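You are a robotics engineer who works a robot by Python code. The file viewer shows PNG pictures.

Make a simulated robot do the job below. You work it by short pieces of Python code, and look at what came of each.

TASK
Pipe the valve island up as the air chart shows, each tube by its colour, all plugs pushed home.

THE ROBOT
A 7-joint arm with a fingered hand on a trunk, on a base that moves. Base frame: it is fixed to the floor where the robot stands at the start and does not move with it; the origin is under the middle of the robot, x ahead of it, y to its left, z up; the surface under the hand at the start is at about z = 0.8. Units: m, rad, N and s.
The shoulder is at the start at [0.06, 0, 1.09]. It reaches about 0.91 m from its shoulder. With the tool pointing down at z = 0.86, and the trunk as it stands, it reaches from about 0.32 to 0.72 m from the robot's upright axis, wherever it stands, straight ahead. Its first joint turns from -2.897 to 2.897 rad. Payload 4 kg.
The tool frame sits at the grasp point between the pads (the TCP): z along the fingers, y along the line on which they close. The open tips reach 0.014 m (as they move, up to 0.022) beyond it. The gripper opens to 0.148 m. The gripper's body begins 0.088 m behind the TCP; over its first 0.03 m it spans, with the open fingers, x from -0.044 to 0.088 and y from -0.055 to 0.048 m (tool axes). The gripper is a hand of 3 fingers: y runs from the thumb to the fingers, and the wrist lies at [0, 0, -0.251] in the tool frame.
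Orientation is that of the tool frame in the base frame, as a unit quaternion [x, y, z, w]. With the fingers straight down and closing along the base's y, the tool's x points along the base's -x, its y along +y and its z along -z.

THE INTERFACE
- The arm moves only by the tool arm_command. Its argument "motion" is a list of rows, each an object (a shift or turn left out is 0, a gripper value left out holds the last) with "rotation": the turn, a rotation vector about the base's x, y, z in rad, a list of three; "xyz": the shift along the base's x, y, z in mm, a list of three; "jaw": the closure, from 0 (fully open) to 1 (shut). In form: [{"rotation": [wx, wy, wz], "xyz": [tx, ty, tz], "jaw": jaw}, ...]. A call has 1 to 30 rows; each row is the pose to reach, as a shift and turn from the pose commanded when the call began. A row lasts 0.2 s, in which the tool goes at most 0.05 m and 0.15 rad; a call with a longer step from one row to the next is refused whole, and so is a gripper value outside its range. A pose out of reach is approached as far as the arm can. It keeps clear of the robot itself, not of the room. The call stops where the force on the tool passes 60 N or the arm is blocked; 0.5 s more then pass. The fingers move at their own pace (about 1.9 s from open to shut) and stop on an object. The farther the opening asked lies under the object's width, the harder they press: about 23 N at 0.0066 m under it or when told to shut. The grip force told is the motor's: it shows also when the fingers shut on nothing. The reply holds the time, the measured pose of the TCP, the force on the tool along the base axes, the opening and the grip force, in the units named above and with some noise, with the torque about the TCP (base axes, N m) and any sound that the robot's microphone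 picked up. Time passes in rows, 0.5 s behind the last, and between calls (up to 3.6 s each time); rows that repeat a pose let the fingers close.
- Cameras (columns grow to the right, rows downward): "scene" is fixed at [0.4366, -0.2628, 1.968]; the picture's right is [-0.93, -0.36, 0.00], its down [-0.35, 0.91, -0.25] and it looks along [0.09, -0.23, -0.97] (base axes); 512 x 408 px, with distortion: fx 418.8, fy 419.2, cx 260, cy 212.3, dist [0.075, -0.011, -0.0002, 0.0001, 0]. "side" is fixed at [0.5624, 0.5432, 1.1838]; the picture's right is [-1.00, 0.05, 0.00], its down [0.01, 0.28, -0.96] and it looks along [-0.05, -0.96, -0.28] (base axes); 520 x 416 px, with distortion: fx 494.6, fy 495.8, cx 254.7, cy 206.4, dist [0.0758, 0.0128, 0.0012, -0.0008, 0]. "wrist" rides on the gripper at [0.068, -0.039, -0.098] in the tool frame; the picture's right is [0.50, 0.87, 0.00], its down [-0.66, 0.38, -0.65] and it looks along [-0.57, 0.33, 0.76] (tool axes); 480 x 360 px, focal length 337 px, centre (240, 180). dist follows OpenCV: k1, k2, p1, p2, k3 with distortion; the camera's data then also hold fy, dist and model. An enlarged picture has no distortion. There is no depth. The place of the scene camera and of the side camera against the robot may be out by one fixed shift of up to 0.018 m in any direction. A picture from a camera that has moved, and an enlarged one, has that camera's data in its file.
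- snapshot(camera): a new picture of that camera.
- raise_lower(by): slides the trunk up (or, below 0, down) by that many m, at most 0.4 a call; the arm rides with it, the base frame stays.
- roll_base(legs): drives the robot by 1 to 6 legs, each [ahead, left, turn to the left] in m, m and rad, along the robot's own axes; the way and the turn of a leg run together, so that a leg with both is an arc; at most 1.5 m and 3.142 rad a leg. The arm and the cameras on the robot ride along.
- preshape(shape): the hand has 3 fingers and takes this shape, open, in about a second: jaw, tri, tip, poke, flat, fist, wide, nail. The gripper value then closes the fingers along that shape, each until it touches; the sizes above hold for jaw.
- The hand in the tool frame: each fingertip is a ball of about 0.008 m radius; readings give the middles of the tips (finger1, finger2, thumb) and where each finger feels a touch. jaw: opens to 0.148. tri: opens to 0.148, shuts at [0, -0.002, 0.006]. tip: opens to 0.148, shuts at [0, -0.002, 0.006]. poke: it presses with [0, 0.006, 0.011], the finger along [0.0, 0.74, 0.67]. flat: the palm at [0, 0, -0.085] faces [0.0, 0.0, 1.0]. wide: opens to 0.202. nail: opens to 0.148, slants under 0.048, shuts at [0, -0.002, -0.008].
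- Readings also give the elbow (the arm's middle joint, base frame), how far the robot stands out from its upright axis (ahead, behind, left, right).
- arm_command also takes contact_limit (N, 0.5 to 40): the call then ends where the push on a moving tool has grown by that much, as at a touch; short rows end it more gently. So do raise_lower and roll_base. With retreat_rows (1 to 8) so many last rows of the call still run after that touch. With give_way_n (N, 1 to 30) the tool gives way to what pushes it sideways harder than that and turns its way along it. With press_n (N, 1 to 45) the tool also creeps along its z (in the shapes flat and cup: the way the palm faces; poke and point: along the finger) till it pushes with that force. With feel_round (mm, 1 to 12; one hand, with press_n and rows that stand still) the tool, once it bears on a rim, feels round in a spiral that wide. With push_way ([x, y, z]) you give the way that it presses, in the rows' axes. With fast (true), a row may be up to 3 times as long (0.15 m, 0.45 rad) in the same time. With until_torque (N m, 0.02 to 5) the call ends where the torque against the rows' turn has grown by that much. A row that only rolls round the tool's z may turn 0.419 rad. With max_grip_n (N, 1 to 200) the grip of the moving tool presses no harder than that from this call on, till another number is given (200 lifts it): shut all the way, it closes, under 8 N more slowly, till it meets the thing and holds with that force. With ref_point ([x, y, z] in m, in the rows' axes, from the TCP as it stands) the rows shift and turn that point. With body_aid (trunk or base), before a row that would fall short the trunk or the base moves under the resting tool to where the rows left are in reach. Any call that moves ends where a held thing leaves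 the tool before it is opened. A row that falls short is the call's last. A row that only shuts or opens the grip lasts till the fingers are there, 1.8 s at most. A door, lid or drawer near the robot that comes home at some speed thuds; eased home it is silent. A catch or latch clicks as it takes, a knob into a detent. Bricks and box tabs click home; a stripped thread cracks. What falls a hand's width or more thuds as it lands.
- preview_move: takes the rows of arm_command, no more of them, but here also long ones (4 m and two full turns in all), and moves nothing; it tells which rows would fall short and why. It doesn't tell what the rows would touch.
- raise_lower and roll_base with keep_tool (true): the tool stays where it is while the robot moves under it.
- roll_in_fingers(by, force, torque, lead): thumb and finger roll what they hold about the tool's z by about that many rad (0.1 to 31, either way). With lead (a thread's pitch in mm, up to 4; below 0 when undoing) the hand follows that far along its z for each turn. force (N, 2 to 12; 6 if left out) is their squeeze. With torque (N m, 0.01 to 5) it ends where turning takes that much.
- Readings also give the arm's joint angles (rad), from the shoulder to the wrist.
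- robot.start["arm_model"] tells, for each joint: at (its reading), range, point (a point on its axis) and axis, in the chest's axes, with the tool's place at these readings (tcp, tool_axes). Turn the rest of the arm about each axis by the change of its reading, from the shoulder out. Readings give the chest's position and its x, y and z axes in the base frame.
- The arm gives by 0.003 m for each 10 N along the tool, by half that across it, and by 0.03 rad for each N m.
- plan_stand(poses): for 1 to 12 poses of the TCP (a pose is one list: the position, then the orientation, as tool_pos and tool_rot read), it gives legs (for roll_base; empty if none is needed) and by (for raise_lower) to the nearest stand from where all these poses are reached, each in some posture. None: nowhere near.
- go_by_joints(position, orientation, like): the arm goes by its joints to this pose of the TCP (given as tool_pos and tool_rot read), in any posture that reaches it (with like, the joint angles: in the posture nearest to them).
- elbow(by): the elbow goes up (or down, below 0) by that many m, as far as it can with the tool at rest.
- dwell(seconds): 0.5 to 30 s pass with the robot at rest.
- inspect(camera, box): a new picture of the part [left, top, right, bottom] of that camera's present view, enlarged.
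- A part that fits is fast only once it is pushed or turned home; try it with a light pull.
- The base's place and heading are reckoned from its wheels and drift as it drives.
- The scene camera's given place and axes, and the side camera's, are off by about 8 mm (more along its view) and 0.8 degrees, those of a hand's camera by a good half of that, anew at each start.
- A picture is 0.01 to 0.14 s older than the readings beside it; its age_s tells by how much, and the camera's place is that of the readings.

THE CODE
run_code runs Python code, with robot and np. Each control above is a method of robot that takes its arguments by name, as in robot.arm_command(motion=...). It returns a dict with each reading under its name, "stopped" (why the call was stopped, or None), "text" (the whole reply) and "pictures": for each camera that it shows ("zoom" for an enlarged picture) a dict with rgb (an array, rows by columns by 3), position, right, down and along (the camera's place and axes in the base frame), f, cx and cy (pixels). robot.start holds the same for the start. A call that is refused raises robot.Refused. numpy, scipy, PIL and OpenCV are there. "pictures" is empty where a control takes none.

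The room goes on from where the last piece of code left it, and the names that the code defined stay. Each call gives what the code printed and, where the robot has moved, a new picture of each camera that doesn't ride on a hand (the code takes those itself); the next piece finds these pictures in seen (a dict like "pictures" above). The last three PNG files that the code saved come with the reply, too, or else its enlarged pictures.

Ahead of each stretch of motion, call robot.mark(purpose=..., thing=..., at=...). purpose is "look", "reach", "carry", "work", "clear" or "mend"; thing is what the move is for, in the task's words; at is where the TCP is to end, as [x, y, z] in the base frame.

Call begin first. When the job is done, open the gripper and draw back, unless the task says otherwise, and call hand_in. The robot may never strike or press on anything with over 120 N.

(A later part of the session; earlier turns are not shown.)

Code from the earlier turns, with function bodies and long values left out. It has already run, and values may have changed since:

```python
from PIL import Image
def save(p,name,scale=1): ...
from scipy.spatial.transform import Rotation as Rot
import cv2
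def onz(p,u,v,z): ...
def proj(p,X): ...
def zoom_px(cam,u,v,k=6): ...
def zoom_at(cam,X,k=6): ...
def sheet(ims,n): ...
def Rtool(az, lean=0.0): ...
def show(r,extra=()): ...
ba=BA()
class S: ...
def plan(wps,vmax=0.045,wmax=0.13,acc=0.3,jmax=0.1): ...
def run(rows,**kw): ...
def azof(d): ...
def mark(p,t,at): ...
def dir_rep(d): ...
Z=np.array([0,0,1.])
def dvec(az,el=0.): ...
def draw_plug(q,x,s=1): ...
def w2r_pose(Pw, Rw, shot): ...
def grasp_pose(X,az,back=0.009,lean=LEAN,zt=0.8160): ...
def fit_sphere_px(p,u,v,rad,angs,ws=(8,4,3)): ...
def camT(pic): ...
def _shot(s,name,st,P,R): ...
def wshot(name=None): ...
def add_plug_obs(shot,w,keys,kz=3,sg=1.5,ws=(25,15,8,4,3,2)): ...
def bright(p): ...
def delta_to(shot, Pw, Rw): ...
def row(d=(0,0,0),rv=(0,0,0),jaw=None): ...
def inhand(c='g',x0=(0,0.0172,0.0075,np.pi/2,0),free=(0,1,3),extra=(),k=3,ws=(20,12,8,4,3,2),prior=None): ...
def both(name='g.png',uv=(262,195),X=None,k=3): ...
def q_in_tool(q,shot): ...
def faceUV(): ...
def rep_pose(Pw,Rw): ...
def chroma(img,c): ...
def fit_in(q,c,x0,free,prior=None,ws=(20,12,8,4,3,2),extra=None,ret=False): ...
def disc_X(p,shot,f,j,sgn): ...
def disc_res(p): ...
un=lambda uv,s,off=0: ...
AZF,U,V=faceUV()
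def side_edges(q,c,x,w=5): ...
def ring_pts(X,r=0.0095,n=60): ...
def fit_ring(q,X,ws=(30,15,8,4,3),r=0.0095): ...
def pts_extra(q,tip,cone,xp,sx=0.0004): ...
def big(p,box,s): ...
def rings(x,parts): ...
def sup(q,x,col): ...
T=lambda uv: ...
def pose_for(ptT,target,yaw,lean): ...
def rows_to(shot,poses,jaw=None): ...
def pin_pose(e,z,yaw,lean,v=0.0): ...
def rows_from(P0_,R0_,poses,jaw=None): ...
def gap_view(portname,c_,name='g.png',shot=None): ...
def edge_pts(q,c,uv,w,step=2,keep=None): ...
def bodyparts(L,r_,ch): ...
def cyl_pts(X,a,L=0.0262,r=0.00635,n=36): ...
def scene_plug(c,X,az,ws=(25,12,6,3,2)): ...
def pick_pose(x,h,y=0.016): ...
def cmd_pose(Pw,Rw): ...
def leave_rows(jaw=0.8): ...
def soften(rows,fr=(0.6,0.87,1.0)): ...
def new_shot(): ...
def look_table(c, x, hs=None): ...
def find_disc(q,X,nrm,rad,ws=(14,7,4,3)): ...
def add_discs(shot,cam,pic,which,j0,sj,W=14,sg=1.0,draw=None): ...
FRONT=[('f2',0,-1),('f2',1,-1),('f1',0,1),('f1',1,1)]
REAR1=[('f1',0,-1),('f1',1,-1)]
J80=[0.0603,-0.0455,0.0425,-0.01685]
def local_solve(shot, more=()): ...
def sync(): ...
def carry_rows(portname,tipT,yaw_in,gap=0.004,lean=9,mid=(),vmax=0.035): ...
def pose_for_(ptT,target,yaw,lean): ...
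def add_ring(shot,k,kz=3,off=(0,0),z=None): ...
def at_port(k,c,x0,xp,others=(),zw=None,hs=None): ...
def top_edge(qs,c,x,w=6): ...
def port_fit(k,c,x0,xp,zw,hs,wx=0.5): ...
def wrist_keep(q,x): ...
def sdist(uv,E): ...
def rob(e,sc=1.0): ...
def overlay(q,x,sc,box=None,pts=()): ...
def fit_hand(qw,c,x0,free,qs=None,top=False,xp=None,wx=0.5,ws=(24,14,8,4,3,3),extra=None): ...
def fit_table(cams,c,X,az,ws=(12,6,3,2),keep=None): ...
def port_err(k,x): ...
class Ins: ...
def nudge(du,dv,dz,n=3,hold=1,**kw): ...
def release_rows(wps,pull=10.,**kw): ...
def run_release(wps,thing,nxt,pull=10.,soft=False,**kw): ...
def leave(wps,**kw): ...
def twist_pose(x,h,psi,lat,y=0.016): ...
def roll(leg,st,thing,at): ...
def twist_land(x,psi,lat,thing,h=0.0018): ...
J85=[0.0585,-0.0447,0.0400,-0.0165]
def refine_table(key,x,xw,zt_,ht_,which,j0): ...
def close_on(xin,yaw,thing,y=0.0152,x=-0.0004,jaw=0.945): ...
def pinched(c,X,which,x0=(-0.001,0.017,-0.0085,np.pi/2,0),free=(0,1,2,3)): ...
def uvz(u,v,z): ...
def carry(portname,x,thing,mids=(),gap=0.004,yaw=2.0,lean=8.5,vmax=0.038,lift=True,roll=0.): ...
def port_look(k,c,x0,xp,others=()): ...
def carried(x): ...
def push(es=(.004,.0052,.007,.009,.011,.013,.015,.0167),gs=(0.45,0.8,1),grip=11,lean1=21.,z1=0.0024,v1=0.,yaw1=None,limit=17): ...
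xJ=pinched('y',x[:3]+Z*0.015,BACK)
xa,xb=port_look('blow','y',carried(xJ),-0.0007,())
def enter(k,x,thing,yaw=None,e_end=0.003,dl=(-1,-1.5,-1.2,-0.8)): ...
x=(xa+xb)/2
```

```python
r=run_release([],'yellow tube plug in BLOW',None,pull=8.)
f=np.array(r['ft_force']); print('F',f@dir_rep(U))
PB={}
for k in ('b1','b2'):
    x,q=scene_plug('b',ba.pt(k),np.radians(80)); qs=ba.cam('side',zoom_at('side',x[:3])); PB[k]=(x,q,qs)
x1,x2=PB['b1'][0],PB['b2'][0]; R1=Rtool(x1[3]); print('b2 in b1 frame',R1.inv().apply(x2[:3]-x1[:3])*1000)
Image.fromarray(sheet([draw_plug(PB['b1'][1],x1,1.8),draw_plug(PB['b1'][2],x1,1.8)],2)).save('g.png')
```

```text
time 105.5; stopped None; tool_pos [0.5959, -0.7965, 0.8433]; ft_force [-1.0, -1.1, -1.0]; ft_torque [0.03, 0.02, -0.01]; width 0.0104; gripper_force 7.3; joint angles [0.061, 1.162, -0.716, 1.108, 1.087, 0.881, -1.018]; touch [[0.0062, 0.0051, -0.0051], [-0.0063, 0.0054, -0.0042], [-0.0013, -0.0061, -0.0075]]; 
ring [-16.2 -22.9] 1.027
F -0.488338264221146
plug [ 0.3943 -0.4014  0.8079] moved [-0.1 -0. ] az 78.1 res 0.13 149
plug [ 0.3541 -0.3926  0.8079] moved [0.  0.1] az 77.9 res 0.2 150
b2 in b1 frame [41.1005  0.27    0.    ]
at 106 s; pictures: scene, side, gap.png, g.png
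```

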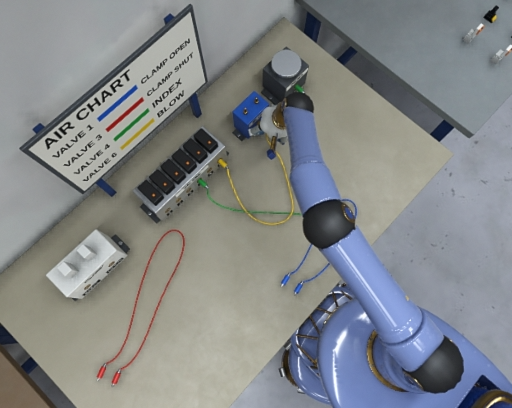

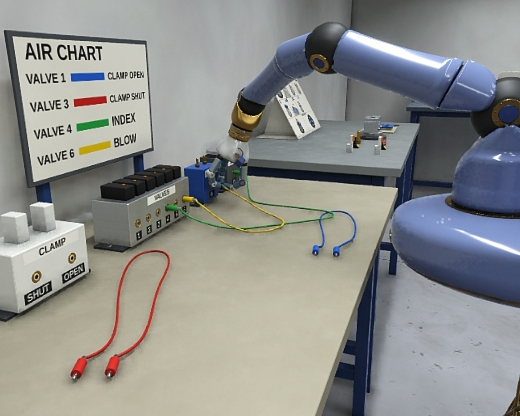

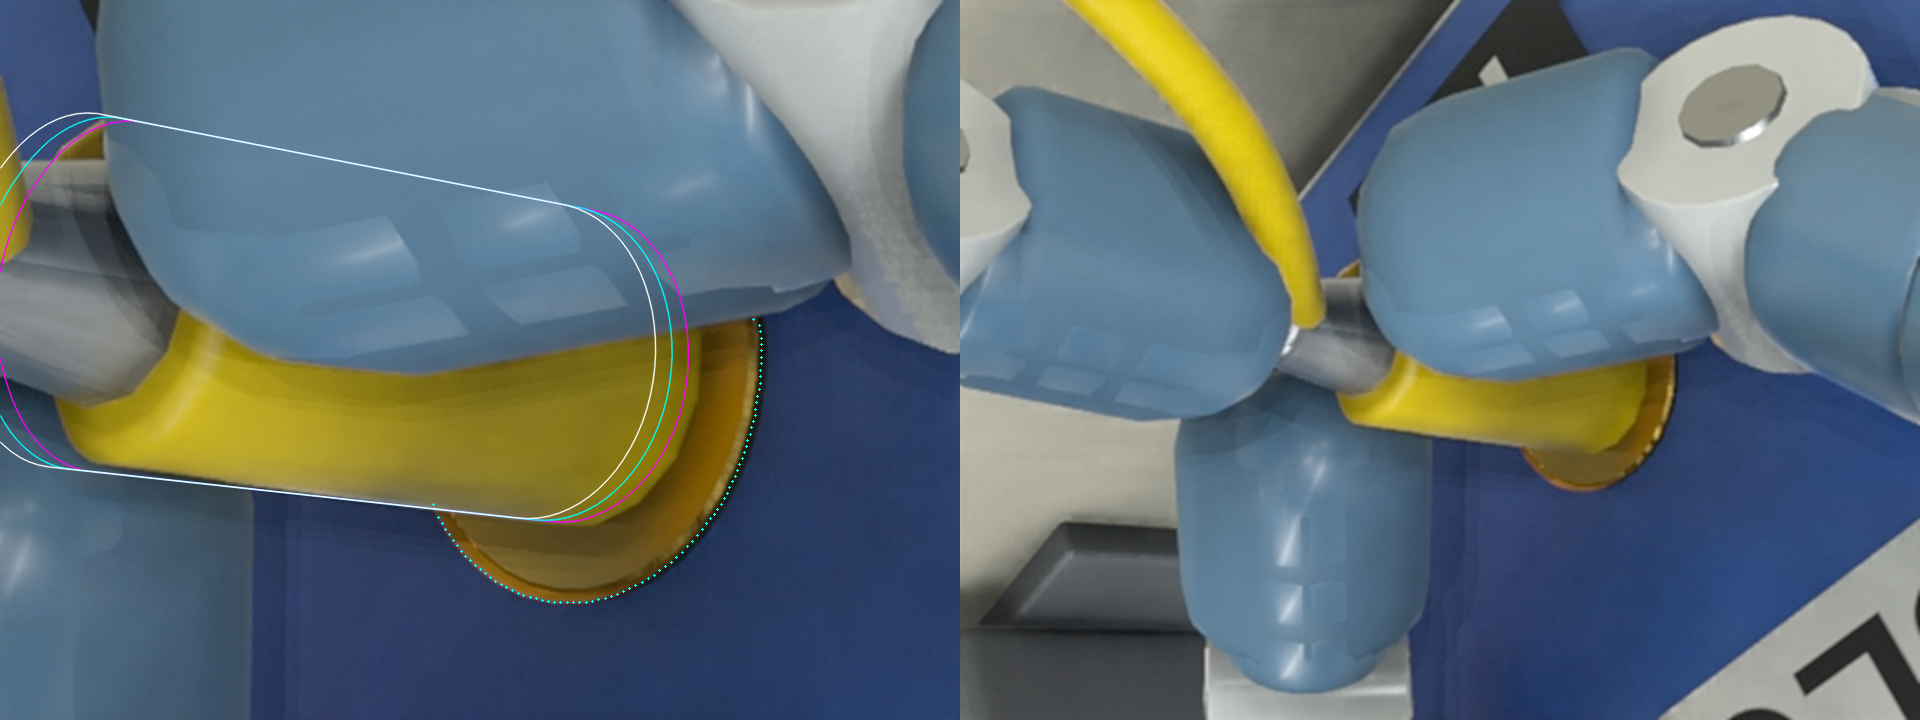

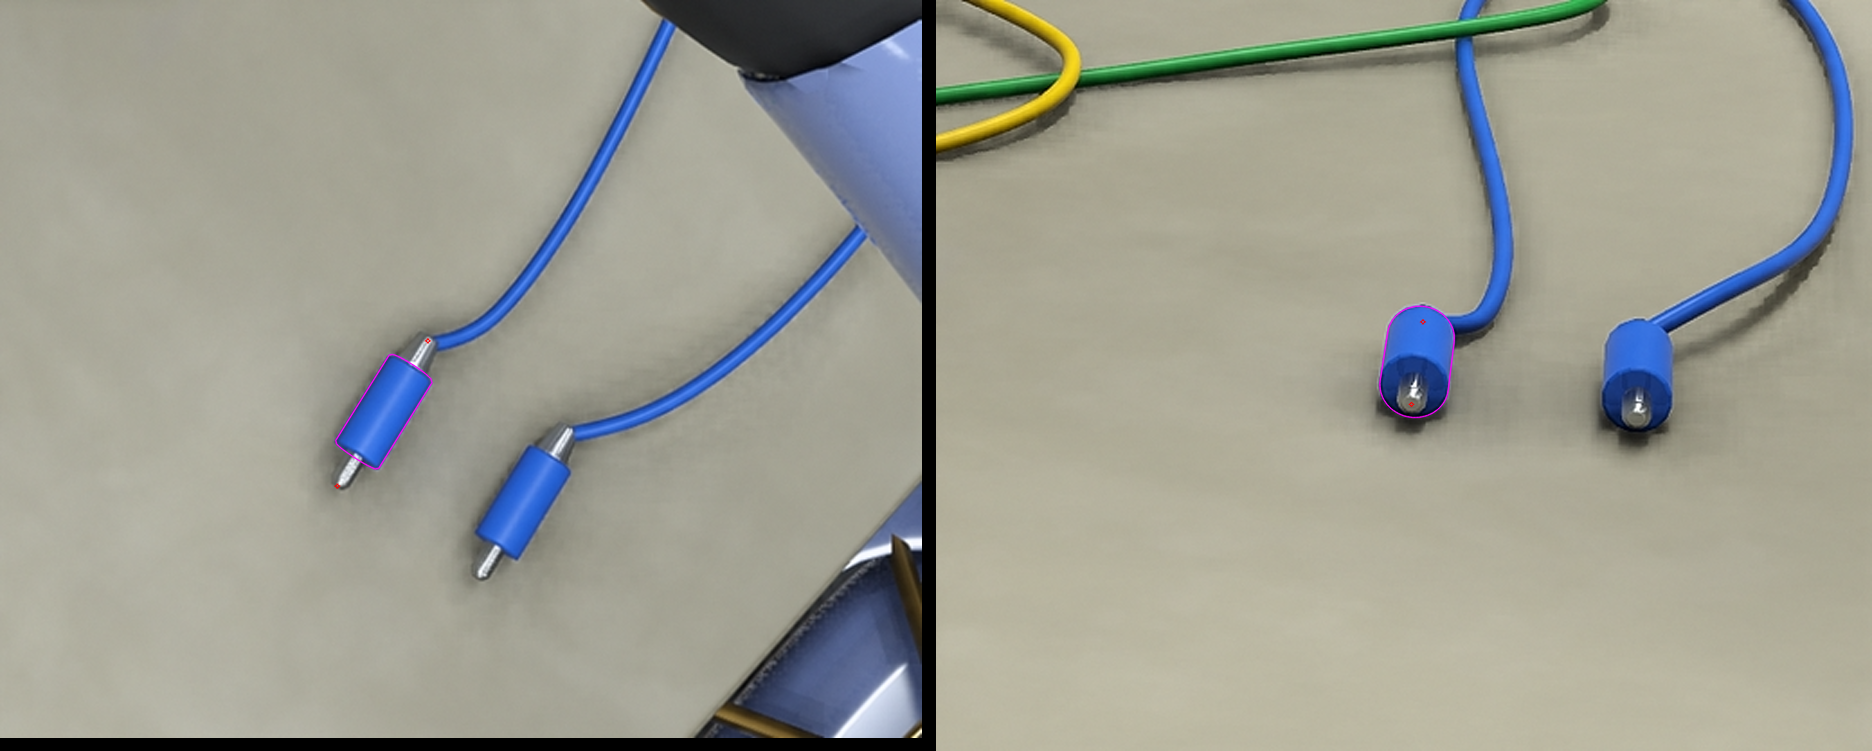

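```python
Pw,Rw=pick_pose(x1,0.045); DY=0.225
Pe,Re=cmd_pose(Pw-V*(DY+0.012),Rw); rv=(Re*S.R.inv()).as_rotvec()
rows=leave([(S.P*0.7+Pe*0.3+Z*0.04,Rot.from_rotvec(rv*0.22)*S.R,0.8),(Pe,Re,0.8)]); print(len(rows),robot.preview_move(motion=rows)['text'])
print(S.r['robot x, y, heading'], [l for l in S.r['text'].split('\n') if 'stands out' in l or 'ahead' in l])
mark('clear','yellow tube plug in BLOW',Pe)
r=run(rows); show(r,['touch'])
r=roll([0,DY,0],'B','blue tube, first plug',Pe+dir_rep(V)*DY)
```

```text
19 every row is in reach
fingertips at the last pose, as now bent (base frame): [[0.29, -0.64, 0.853], [0.314, -0.646, 0.852], [0.298, -0.659, 0.855]]
[0.0368, -0.3099, -0.39] ['stands out: [0.729, 0.313, 0.33, 0.296]']
time 110.4; stopped None; tool_pos [0.3001, -0.6484, 0.8447]; ft_force [0.3, 0.1, 1.2]; ft_torque [-0.02, -0.05, 0.0]; width 0.0293; gripper_force 0.2; joint angles [0.171, 0.56, -0.494, 2.159, 0.522, 0.541, -2.793]; touch None; 
time 112.5; stopped None; tool_pos [0.3884, -0.4318, 0.8447]; ft_force [-0.6, 0.1, -0.2]; ft_torque [0.03, -0.02, 0.0]; width 0.0293; gripper_force 0.1; joint angles [0.169, 0.56, -0.494, 2.157, 0.522, 0.541, -2.793]; robot x, y, heading [0.1281, -0.0975, -0.4]; 
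[ 0.3927 -0.4403  0.8452]
at 112 s; pictures: scene, side
```

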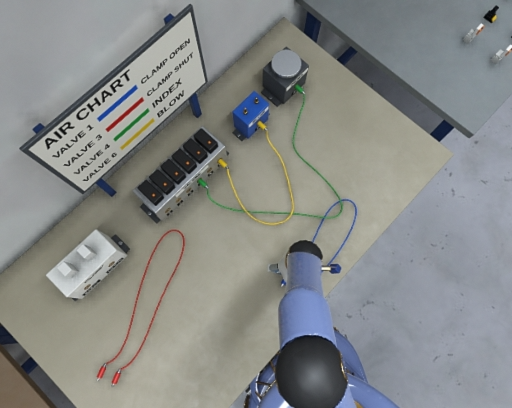

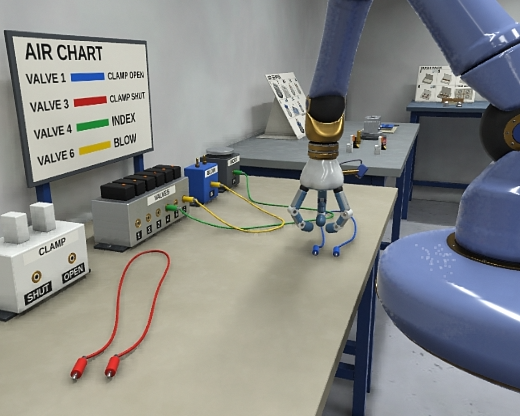

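```python
w,nm=new_shot(); save(w,'a.png',2); q=ba.cam('wrist',w,nm)
im=big(w,(0,0,480,360),2).copy()
for x_ in (x1,x2):
    u,v=proj(q,x_[:3]); cv2.circle(im,(int(u*2),int(v*2)),6,(255,0,255),2)
Image.fromarray(im).save('a.png'); print(ba.tool(nm)[0],pick_pose(x1,0.045)[0])
hs=zoom_at('side',ba.tool(nm)[0]+Z*0.02); save(hs,'b.png',1.6)
print([ (j['range']) for j in robot.start['arm_model']['joints']] if 'joints' in robot.start['arm_model'] else robot.start['arm_model'].keys())
```

```text
[ 0.3821 -0.4159  0.8433] [ 0.3909 -0.4171  0.8452]
dict_keys(['at', 'range', 'point', 'axis', 'slides', 'tcp', 'tool_axes'])
at 112 s; pictures: a.png, b.png
```

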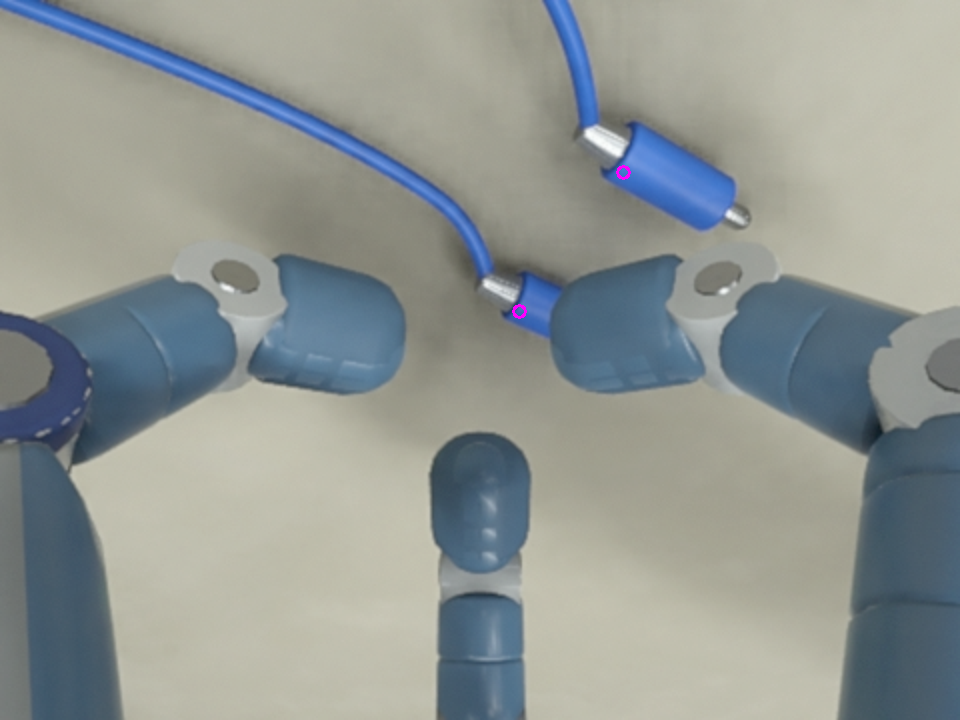

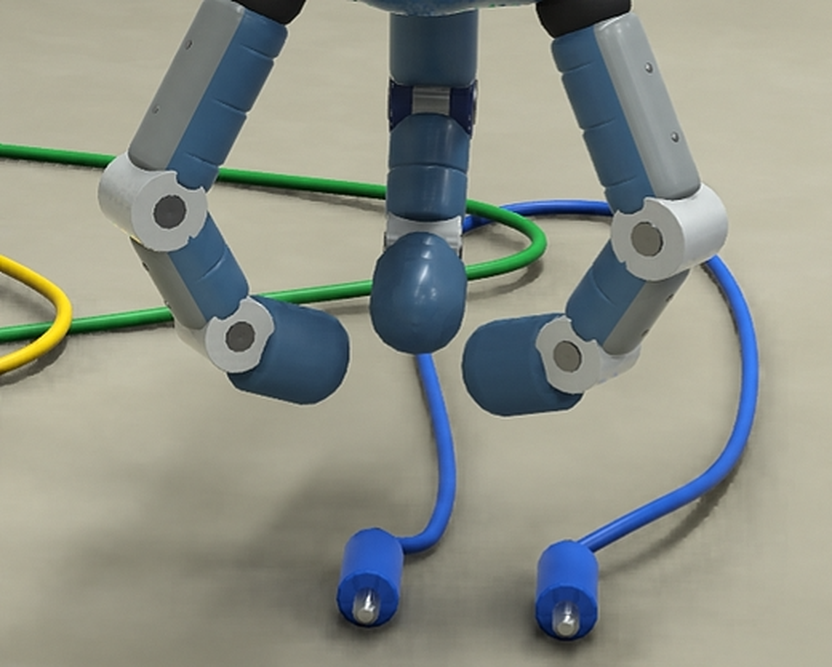

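```python
print(robot.start['arm_model']['range'])
z=zoom_px('wrist',335,87,k=4); qz=ba.cam('wrist',z,nm); X=onz(q,335.5,87.5,ba.p['zplug'][0])
xw=fit_table([qz],'b',X,x2[3],ws=(20,10,5,3,2)); print('shift',(xw[:2]-x2[:2])*1000,np.degrees(xw[3]-x2[3]))
ba.add('b2_112',x2[:2],0.0005); ba.obs.append(('b2_112','wrist',z,*proj(qz,xw[:3]),1.5,nm))
ba.p['st_B'][:2]-=(xw[:2]-x2[:2]); 
add_discs(nm,'side',hs,FRONT,J80,0.001,W=20); add_discs(nm,'wrist',S.w,REAR1,J80,0.001,W=8)
local_solve(nm,('st_B',)); print(ba.p['st_B'],ba.sd['st_B'],ba.tool(nm)[0],np.degrees(azof(ba.tool(nm)[1].apply([0,1,0]))))
qz=ba.cam('wrist',z,nm); Image.fromarray(draw_plug(qz,x2,2)).save('g.png')
```

```text
[[-2.86234, 2.86234], [-1.46608, 2.05949], [-2.56563, 2.56563], [0.03491, 2.56563], [-2.86234, 2.86234], [-2.00713, 2.00713], [-3.00197, 3.00197]]
plug [ 0.3524 -0.3834  0.8079] moved [ 0.6 -0.4] az 77.8 res 0.36 406
shift [-1.6985  9.2762] -0.08647687663055385
 disc side f2 0 [105.7 132. ] [-1.8 -4.9] 1.01 60
 disc side f2 1 [149.7 210.1] [-3.6 -3. ] 1.02 60
 disc side f1 0 [403.8 149.2] [ 3.7 -4.6] 1.02 54
 disc side f1 1 [354.2 222.4] [ 4.7 -2.8] 1.03 54
 disc wrist f1 1 [358.1 138.6] [ 3.3 -1.5] 1.03 39
solve (np.float64(3.914003584958521), 25) n [ 0.02 -0.1   0.94  0.22  0.17  0.08] sd [0.9  0.9  0.35] [ 0.1 -0.1  0.2 -1.2 -0.1  0.  -0.1  1.   0.1  0.1  0.   0.9 -0.7  1.2 -0.1  0.1  0.1  1.2 -0.  -0.2  0.1 -0.7  0.2  1.  -0.2]
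[-0.0082  0.0028  0.0087] [0.0027 0.0022 0.0087] [ 0.3834 -0.4256  0.8442] 76.98566333205177
at 112 s; pictures: g.png
```

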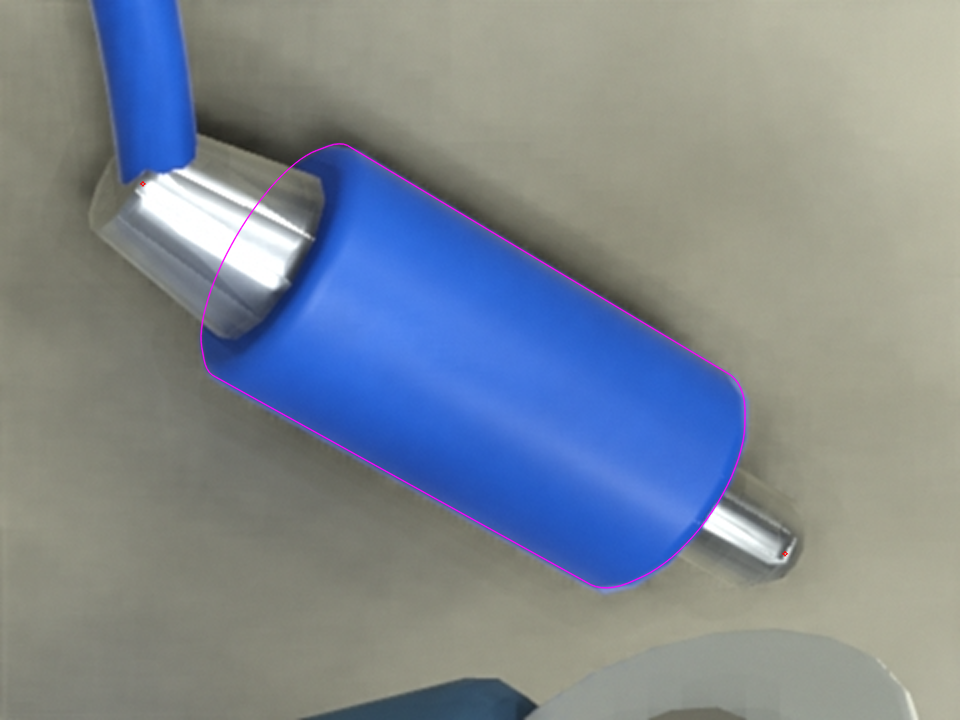

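```python
S.err=np.zeros(3); sync()
def land(x,thing,lat=-0.0015,h=0.0035,jaw=0.82,psi=0):
    w0_=[cmd_pose(*twist_pose(x,0.022,psi,lat))+(jaw,),cmd_pose(*twist_pose(x,h,psi,lat))+(jaw,)]
    rows=soften(plan(w0_,vmax=0.02,acc=0.4),(0.75,1.0)); mark('reach',thing,w0_[-1][0]); print(len(rows)); r=run(rows); show(r,['touch','fingertips']); return r
r=land(x1,'blue tube, first plug')
xw,zt_,ht_=look_table('b',x1)
xin,yaw=refine_table('b1_114',x1,xw,zt_,ht_,FRONT,J80)
```

```text
5
time 113.8; stopped None; tool_pos [0.3978, -0.4241, 0.8049]; ft_force [0.4, 0.0, 3.5]; ft_torque [0.14, 0.12, -0.01]; width 0.0272; gripper_force 0.0; joint angles [0.326, 0.63, -0.267, 2.155, 0.415, 0.407, -2.681]; touch [[0.0391, 0.0209, -0.0074], None, None]; fingertips [[0.0183, 0.01, -0.0093], [-0.0187, 0.0093, -0.0081], [0.0003, -0.0214, -0.0083]]; 
plug [ 0.3937 -0.4022  0.8079] moved [-0.6 -0.8] az 78.5 res 0.12 206
tool [ 0.3917 -0.4179  0.8046] in tool [ 1.3874 15.8125 -3.3382] 89.30881669065776
 disc side f2 0 [113.8 130.4] [-0.5 -0.9] 1.01 60
 disc side f2 1 [159.4 204.8] [-0.9 -0.2] 1.02 60
 disc side f1 0 [405.1 147. ] [-0.6 -0.6] 1.02 58
 disc side f1 1 [353.9 216. ] [-2.  -0.7] 1.02 59
 disc wrist f1 1 [351.8 141.5] [-2.9  1.4] 0.99 50
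solve (np.float64(2.2479530768751887), 24) n [ 0.4   0.49  0.24 -0.01 -0.22  0.05] sd [0.2  0.44 0.34] [ 0.1  0.   0.4  0.5  0.3 -0.  -0.1  0.   0.  -0.3 -0.  -0.2 -0.5 -0.  -0.4  0.2  1.4 -0.2 -0.3 -0.1 -0.2  0.2  1.1 -0.5]
[ 0.3921 -0.4174  0.8048] [ 1.207  15.9838 -3.1002] -0.6883796129393083 [ 0.0603 -0.0457  0.042  -0.0169]
at 114 s; pictures: scene, side, g.png
```

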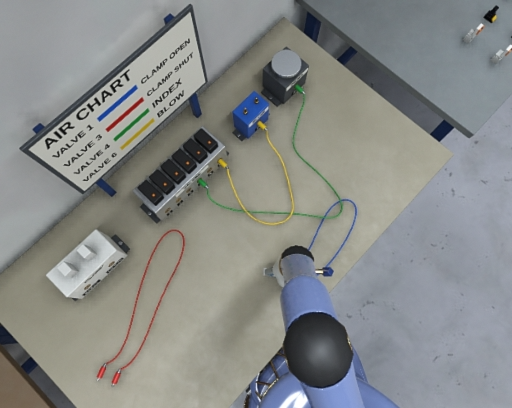

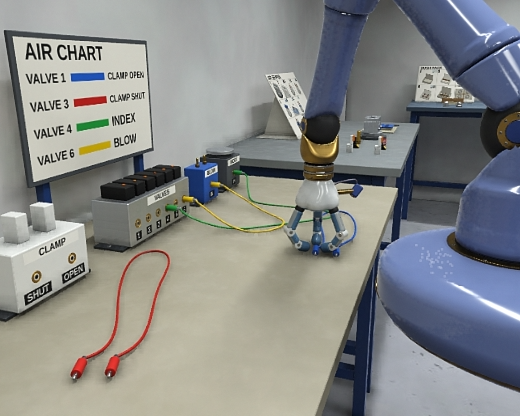

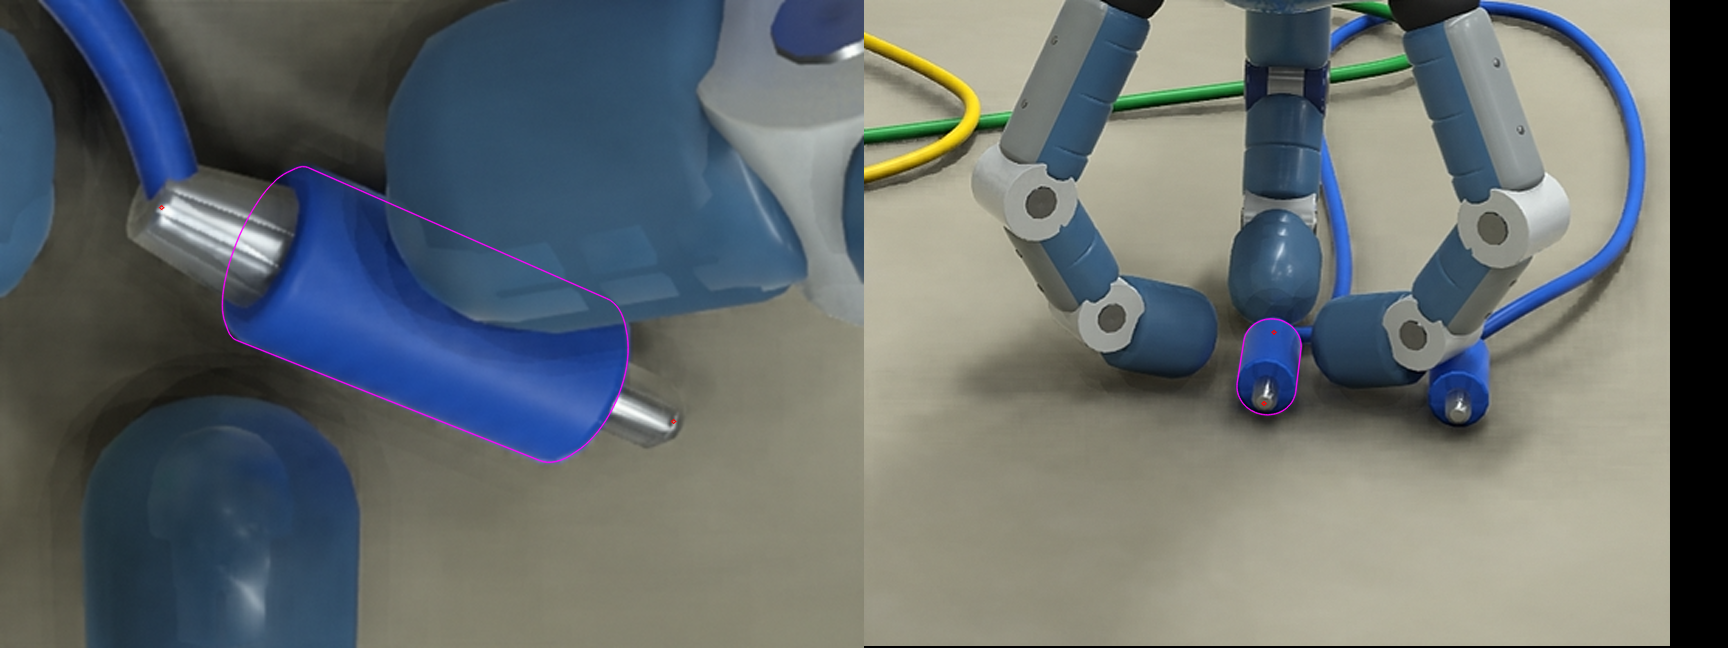

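```python
seq=[(0.0050,-7,-0.0012,0.85),(0.0045,-14,-0.0007,0.85),(0.0025,-16,-0.0005,0.85),(0.001,-16,-0.0005,0.85),(0.001,-11,-0.0003,0.85),(0.001,-5,0,0.85),(0.001,0,0,0.85)]
rows=[]
for h,psi,lat,j in seq:
    P,R=cmd_pose(*twist_pose(x1,h,psi,lat)); rows.append(row((P-S.P)*1000,(R*S.R.inv()).as_rotvec(),j))
mark('reach','blue tube, first plug',P); r=run(rows); show(r,['touch','fingertips'])
xw,zt_,ht_=look_table('b',x1)
xin,yaw=refine_table('b1_116',x1,xw,zt_,ht_,FRONT,J85)
```

```text
time 115.6; stopped None; tool_pos [0.3964, -0.4241, 0.8027]; ft_force [0.0, -0.1, 2.2]; ft_torque [-0.03, 0.02, -0.02]; width 0.0227; gripper_force 0.0; joint angles [0.347, 0.632, -0.246, 2.162, 0.391, 0.387, -2.665]; touch None; fingertips [[0.0171, 0.01, -0.0081], [-0.0168, 0.0084, -0.0081], [0.0002, -0.0192, -0.0075]]; 
plug [ 0.397  -0.403   0.8079] moved [ 2.7 -1.5] az 74.8 res 0.42 142
tool [ 0.3892 -0.4187  0.803 ] in tool [-4.3704 16.9628 -5.0125] 93.24340776440751
 disc side f2 0 [122.2 139.2] [-4.4  1.6] 1.02 60
 disc side f2 1 [169.1 212.2] [-5.1  3. ] 1.02 60
 disc side f1 0 [406.3 156.2] [-1.6  3. ] 1.02 58
 disc side f1 1 [355.1 224.1] [-1.3  4.1] 1.02 59
 disc wrist f1 0 [470.1 182.7] [2.3 0.1] 1.0 33
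 disc wrist f1 1 [348.  142.4] [ 2.2 -0.6] 1.0 53
solve (np.float64(12.655036665181779), 26) n [ 1.02  1.09 -0.76  0.06 -0.31 -0.59] sd [0.21 0.55 0.32] [ 0.7 -0.8  1.1  1.2 -0.8  0.  -0.2 -0.3  5.6 -1.5  0.3 -0.3  0.6 -0.1  0.7  0.9  0.7  0.4  0.  -0.2  0.3 -0.4  0.3  0.2  0.  -0.2]
[ 0.3902 -0.4176  0.8023] [-3.4966 16.4749 -5.7694] 3.209827702668757 [ 0.0588 -0.045   0.0406 -0.0166]
at 116 s; pictures: scene, side, g.png
```

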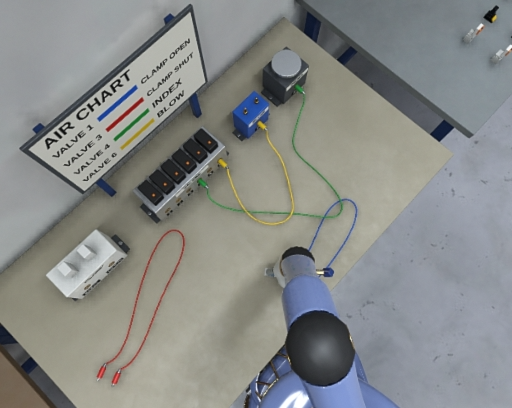

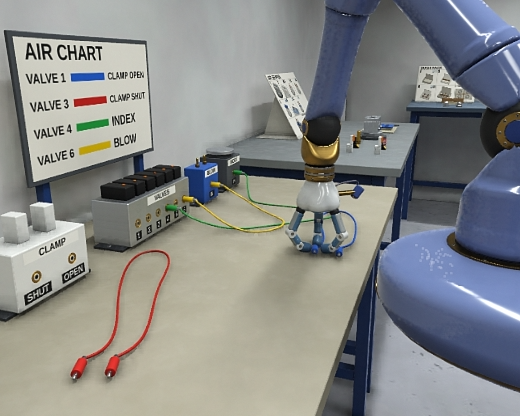

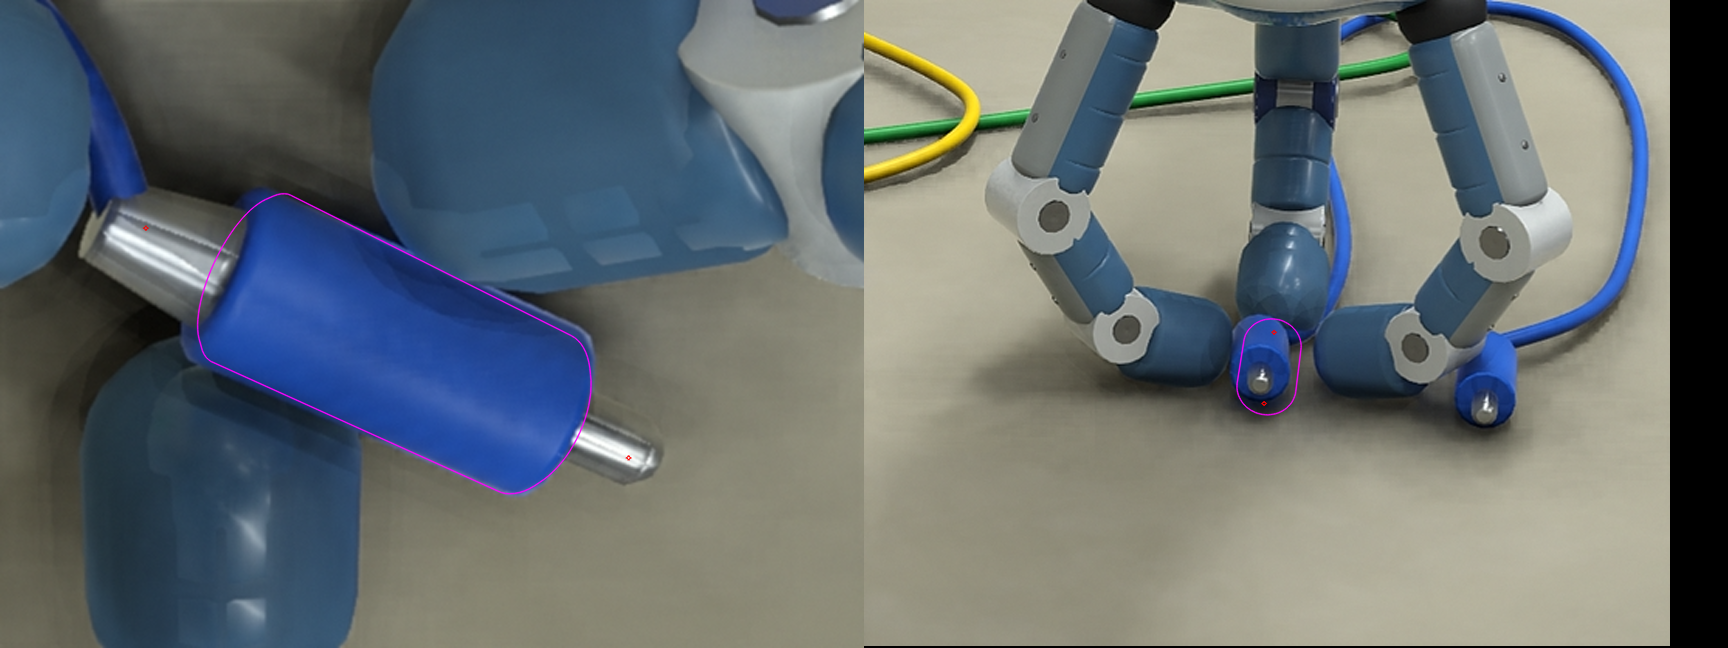

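```python
z=zoom_px('wrist',235,170,k=2.5); save(z,'a.png',2.4)
hs=zoom_at('side',x1[:3]+Z*0.004,k=6); Image.fromarray(big(hs,(150,120,370,290),5)).save('b.png')
zw=zoom_px('wrist',272,205,k=3)
xt=fit_hand(camT(zw),'b',np.array([-0.003,0.016,-0.007,np.pi/2,-0.1]),(0,1,2,3,4),qs=q_in_tool(ba.cam('side',hs),S.shot),ws=(14,8,4,3))
```

```text
in hand [-2.73 14.88 -7.14] [87.3 -4.1] res 0.22 [144, 112] tip [-1.69 36.79 -8.7 ] pinch [-3.15  5.91 -6.5 ]
at 116 s; pictures: a.png, b.png, g.png
```

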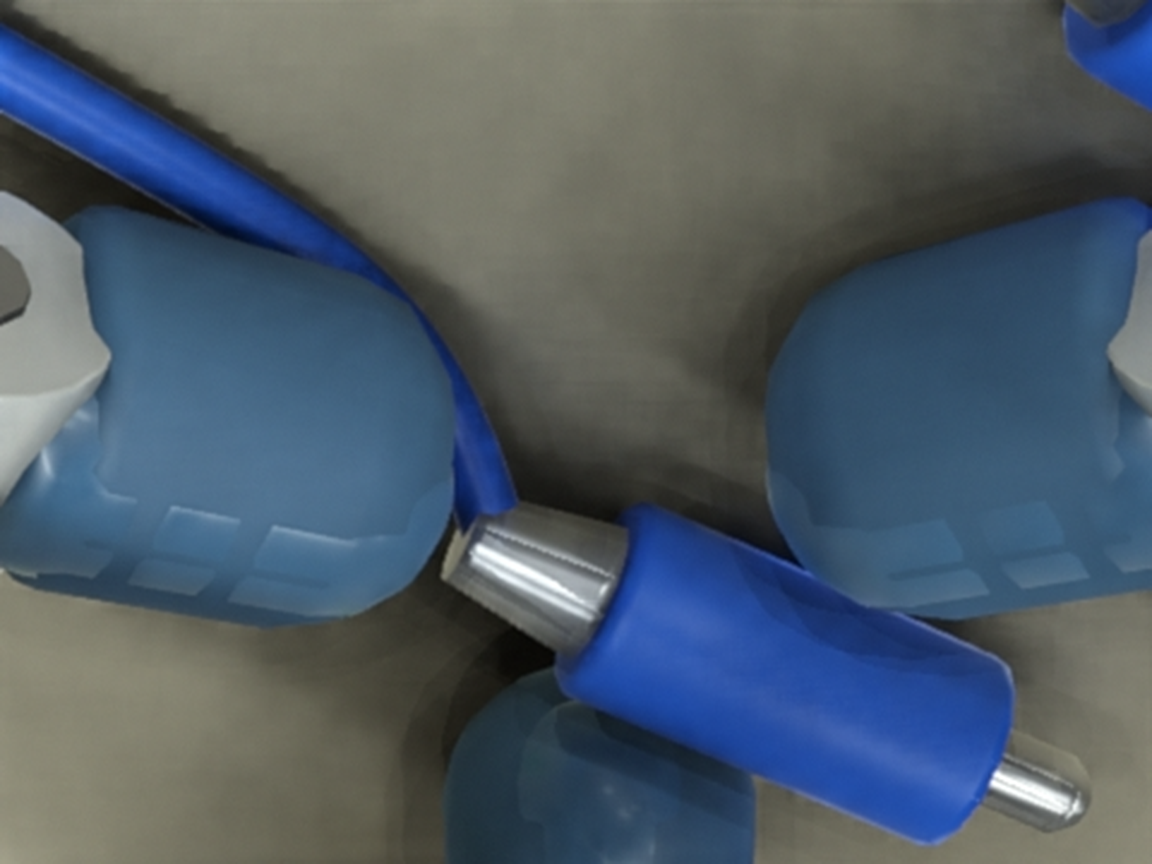

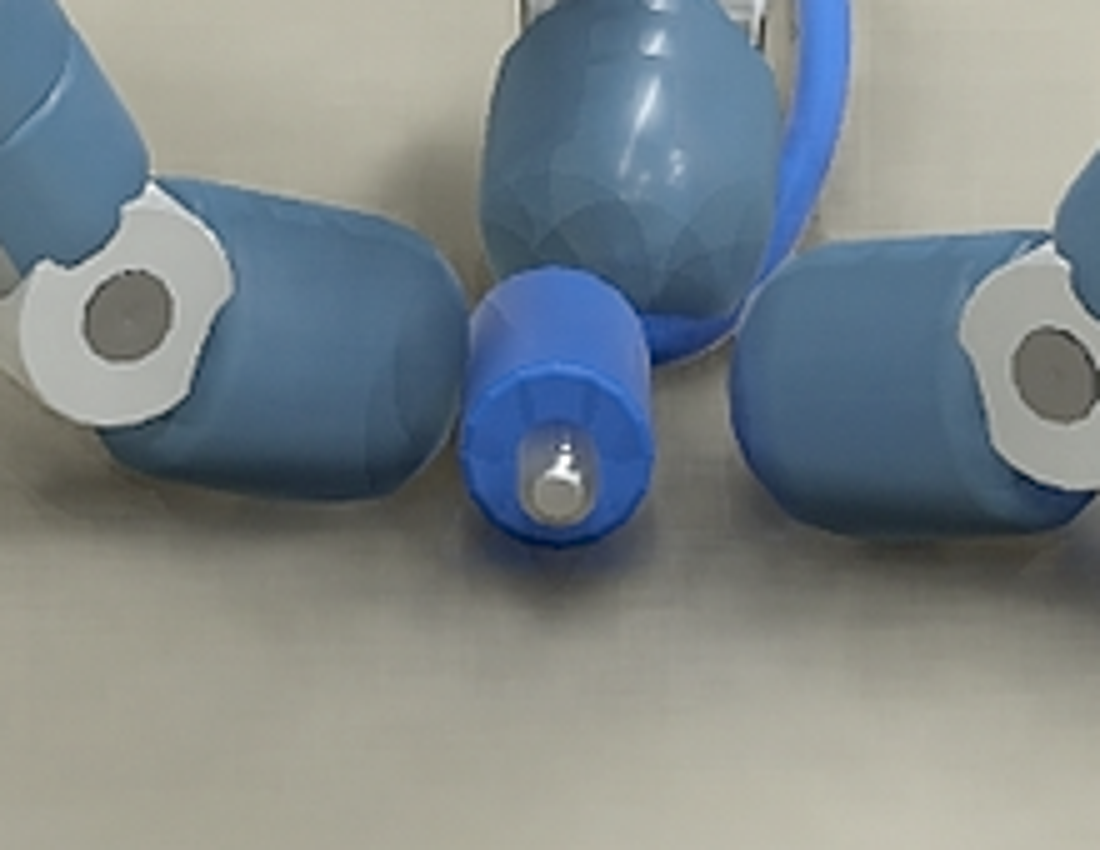

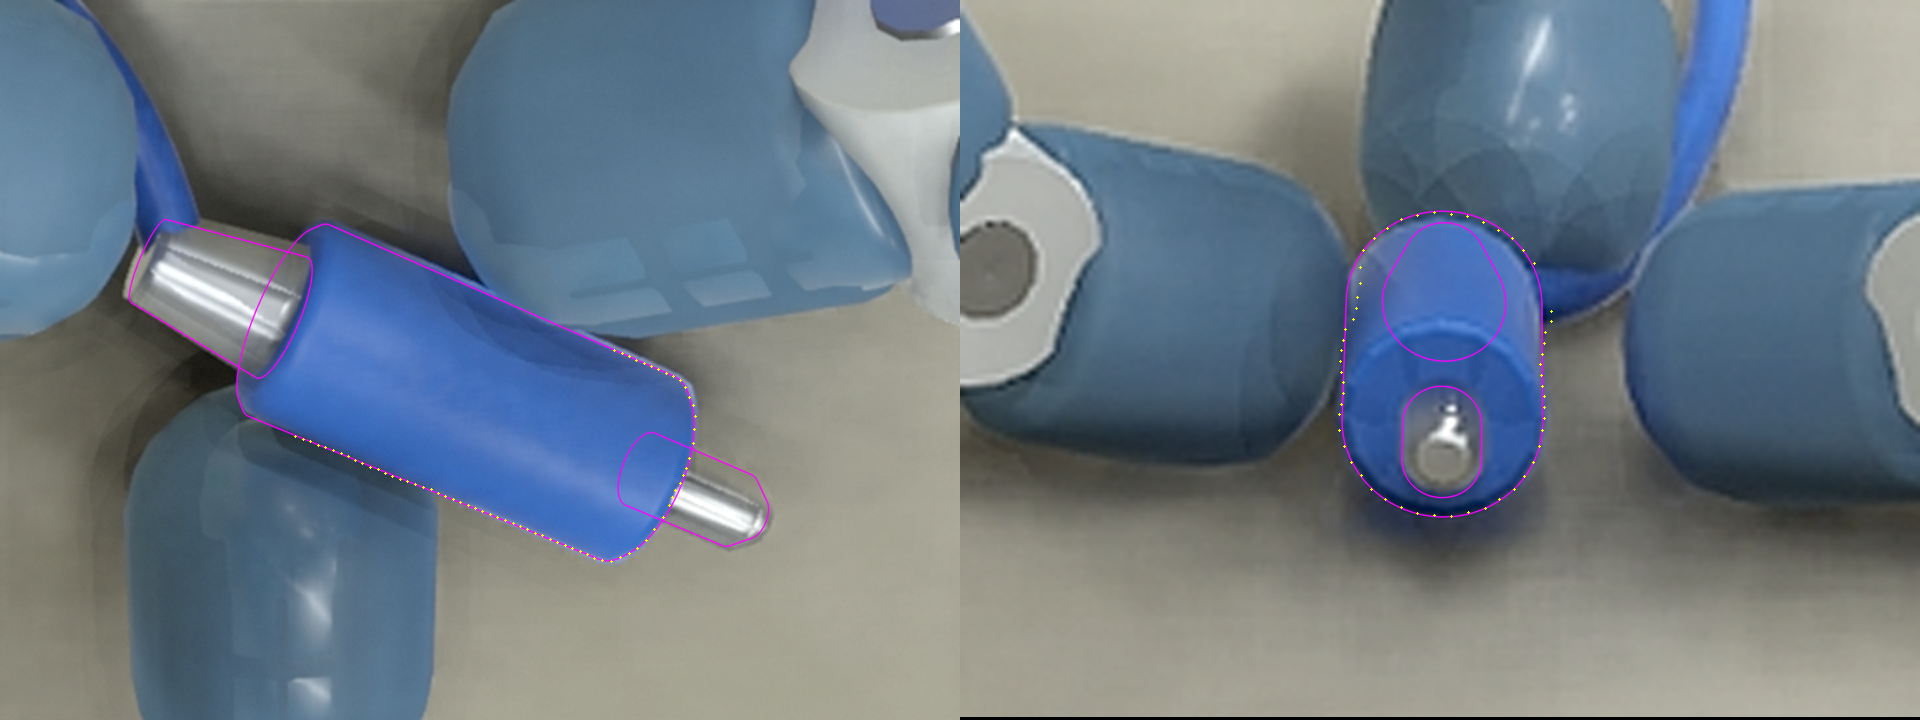

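```python
d=S.R.apply([-0.0028,-0.0008,0])*1000
mark('mend','blue tube, first plug',S.P+d/1000+Z*0.0025)
r=run([row(d*0.3+Z*2.5),row(d+Z*2.5)]); show(r,['touch','fingertips'])
w,nm=new_shot(); zw=zoom_px('wrist',272,205,k=3); hs=zoom_at('side',x1[:3]+Z*0.015)
add_discs(nm,'side',hs,FRONT,J85,0.001); add_discs(nm,'wrist',S.w,REAR1,J85,0.001,W=9); local_solve(nm)
xt=fit_hand(camT(zw),'b',np.array([-0.000,0.016,-0.0035,np.pi/2,0]),(0,1,2,3,4),qs=q_in_tool(ba.cam('side',hs),S.shot),ws=(14,8,4,3)); print(ba.tool(nm)[0])
z=zoom_px('wrist',235,170,k=2.5); save(z,'a.png',2)
```

```text
time 116.2; stopped None; tool_pos [0.399, -0.4245, 0.8043]; ft_force [1.3, 0.3, -0.2]; ft_torque [-0.01, 0.03, 0.02]; width 0.0228; gripper_force 0.0; joint angles [0.339, 0.627, -0.25, 2.159, 0.387, 0.394, -2.656]; touch None; fingertips [[0.0171, 0.01, -0.0081], [-0.0168, 0.0084, -0.0081], [0.0001, -0.0204, -0.0077]]; 
 disc side f2 0 [116.6 134. ] [0.8 1.8] 1.01 60
 disc side f2 1 [163.4 206.9] [-0.1  2.9] 1.02 60
 disc side f1 0 [401.2 149.7] [3.7 2. ] 1.02 59
 disc side f1 1 [349.7 218. ] [3.7 3.2] 1.03 59
 disc wrist f1 0 [468.2 183.3] [0.3 0.7] 0.9 31
 disc wrist f1 1 [348.1 142.4] [ 2.3 -0.7] 1.0 53
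solve (np.float64(2.3924149707720908), 22) n [-0.57  0.59 -0.59 -0.15 -0.18  0.17] sd [0.24 0.89 0.41] [-0.6  0.7 -0.7 -0.1 -0.1  0.1  0.1 -0.1  0.7  0.1  0.7  0.1  0.2 -0.2 -1.3  0.  -0.  -0.2  0.7 -0.5 -0.1 -0.5]
in hand [-0.82 14.65 -3.36] [89.2  0.7] res 0.35 [114, 123] tip [-0.51 36.65 -3.08] pinch [-0.95  5.65 -3.47]
[ 0.3925 -0.417   0.8047]
at 116 s; pictures: scene, side, g.png, a.png
```

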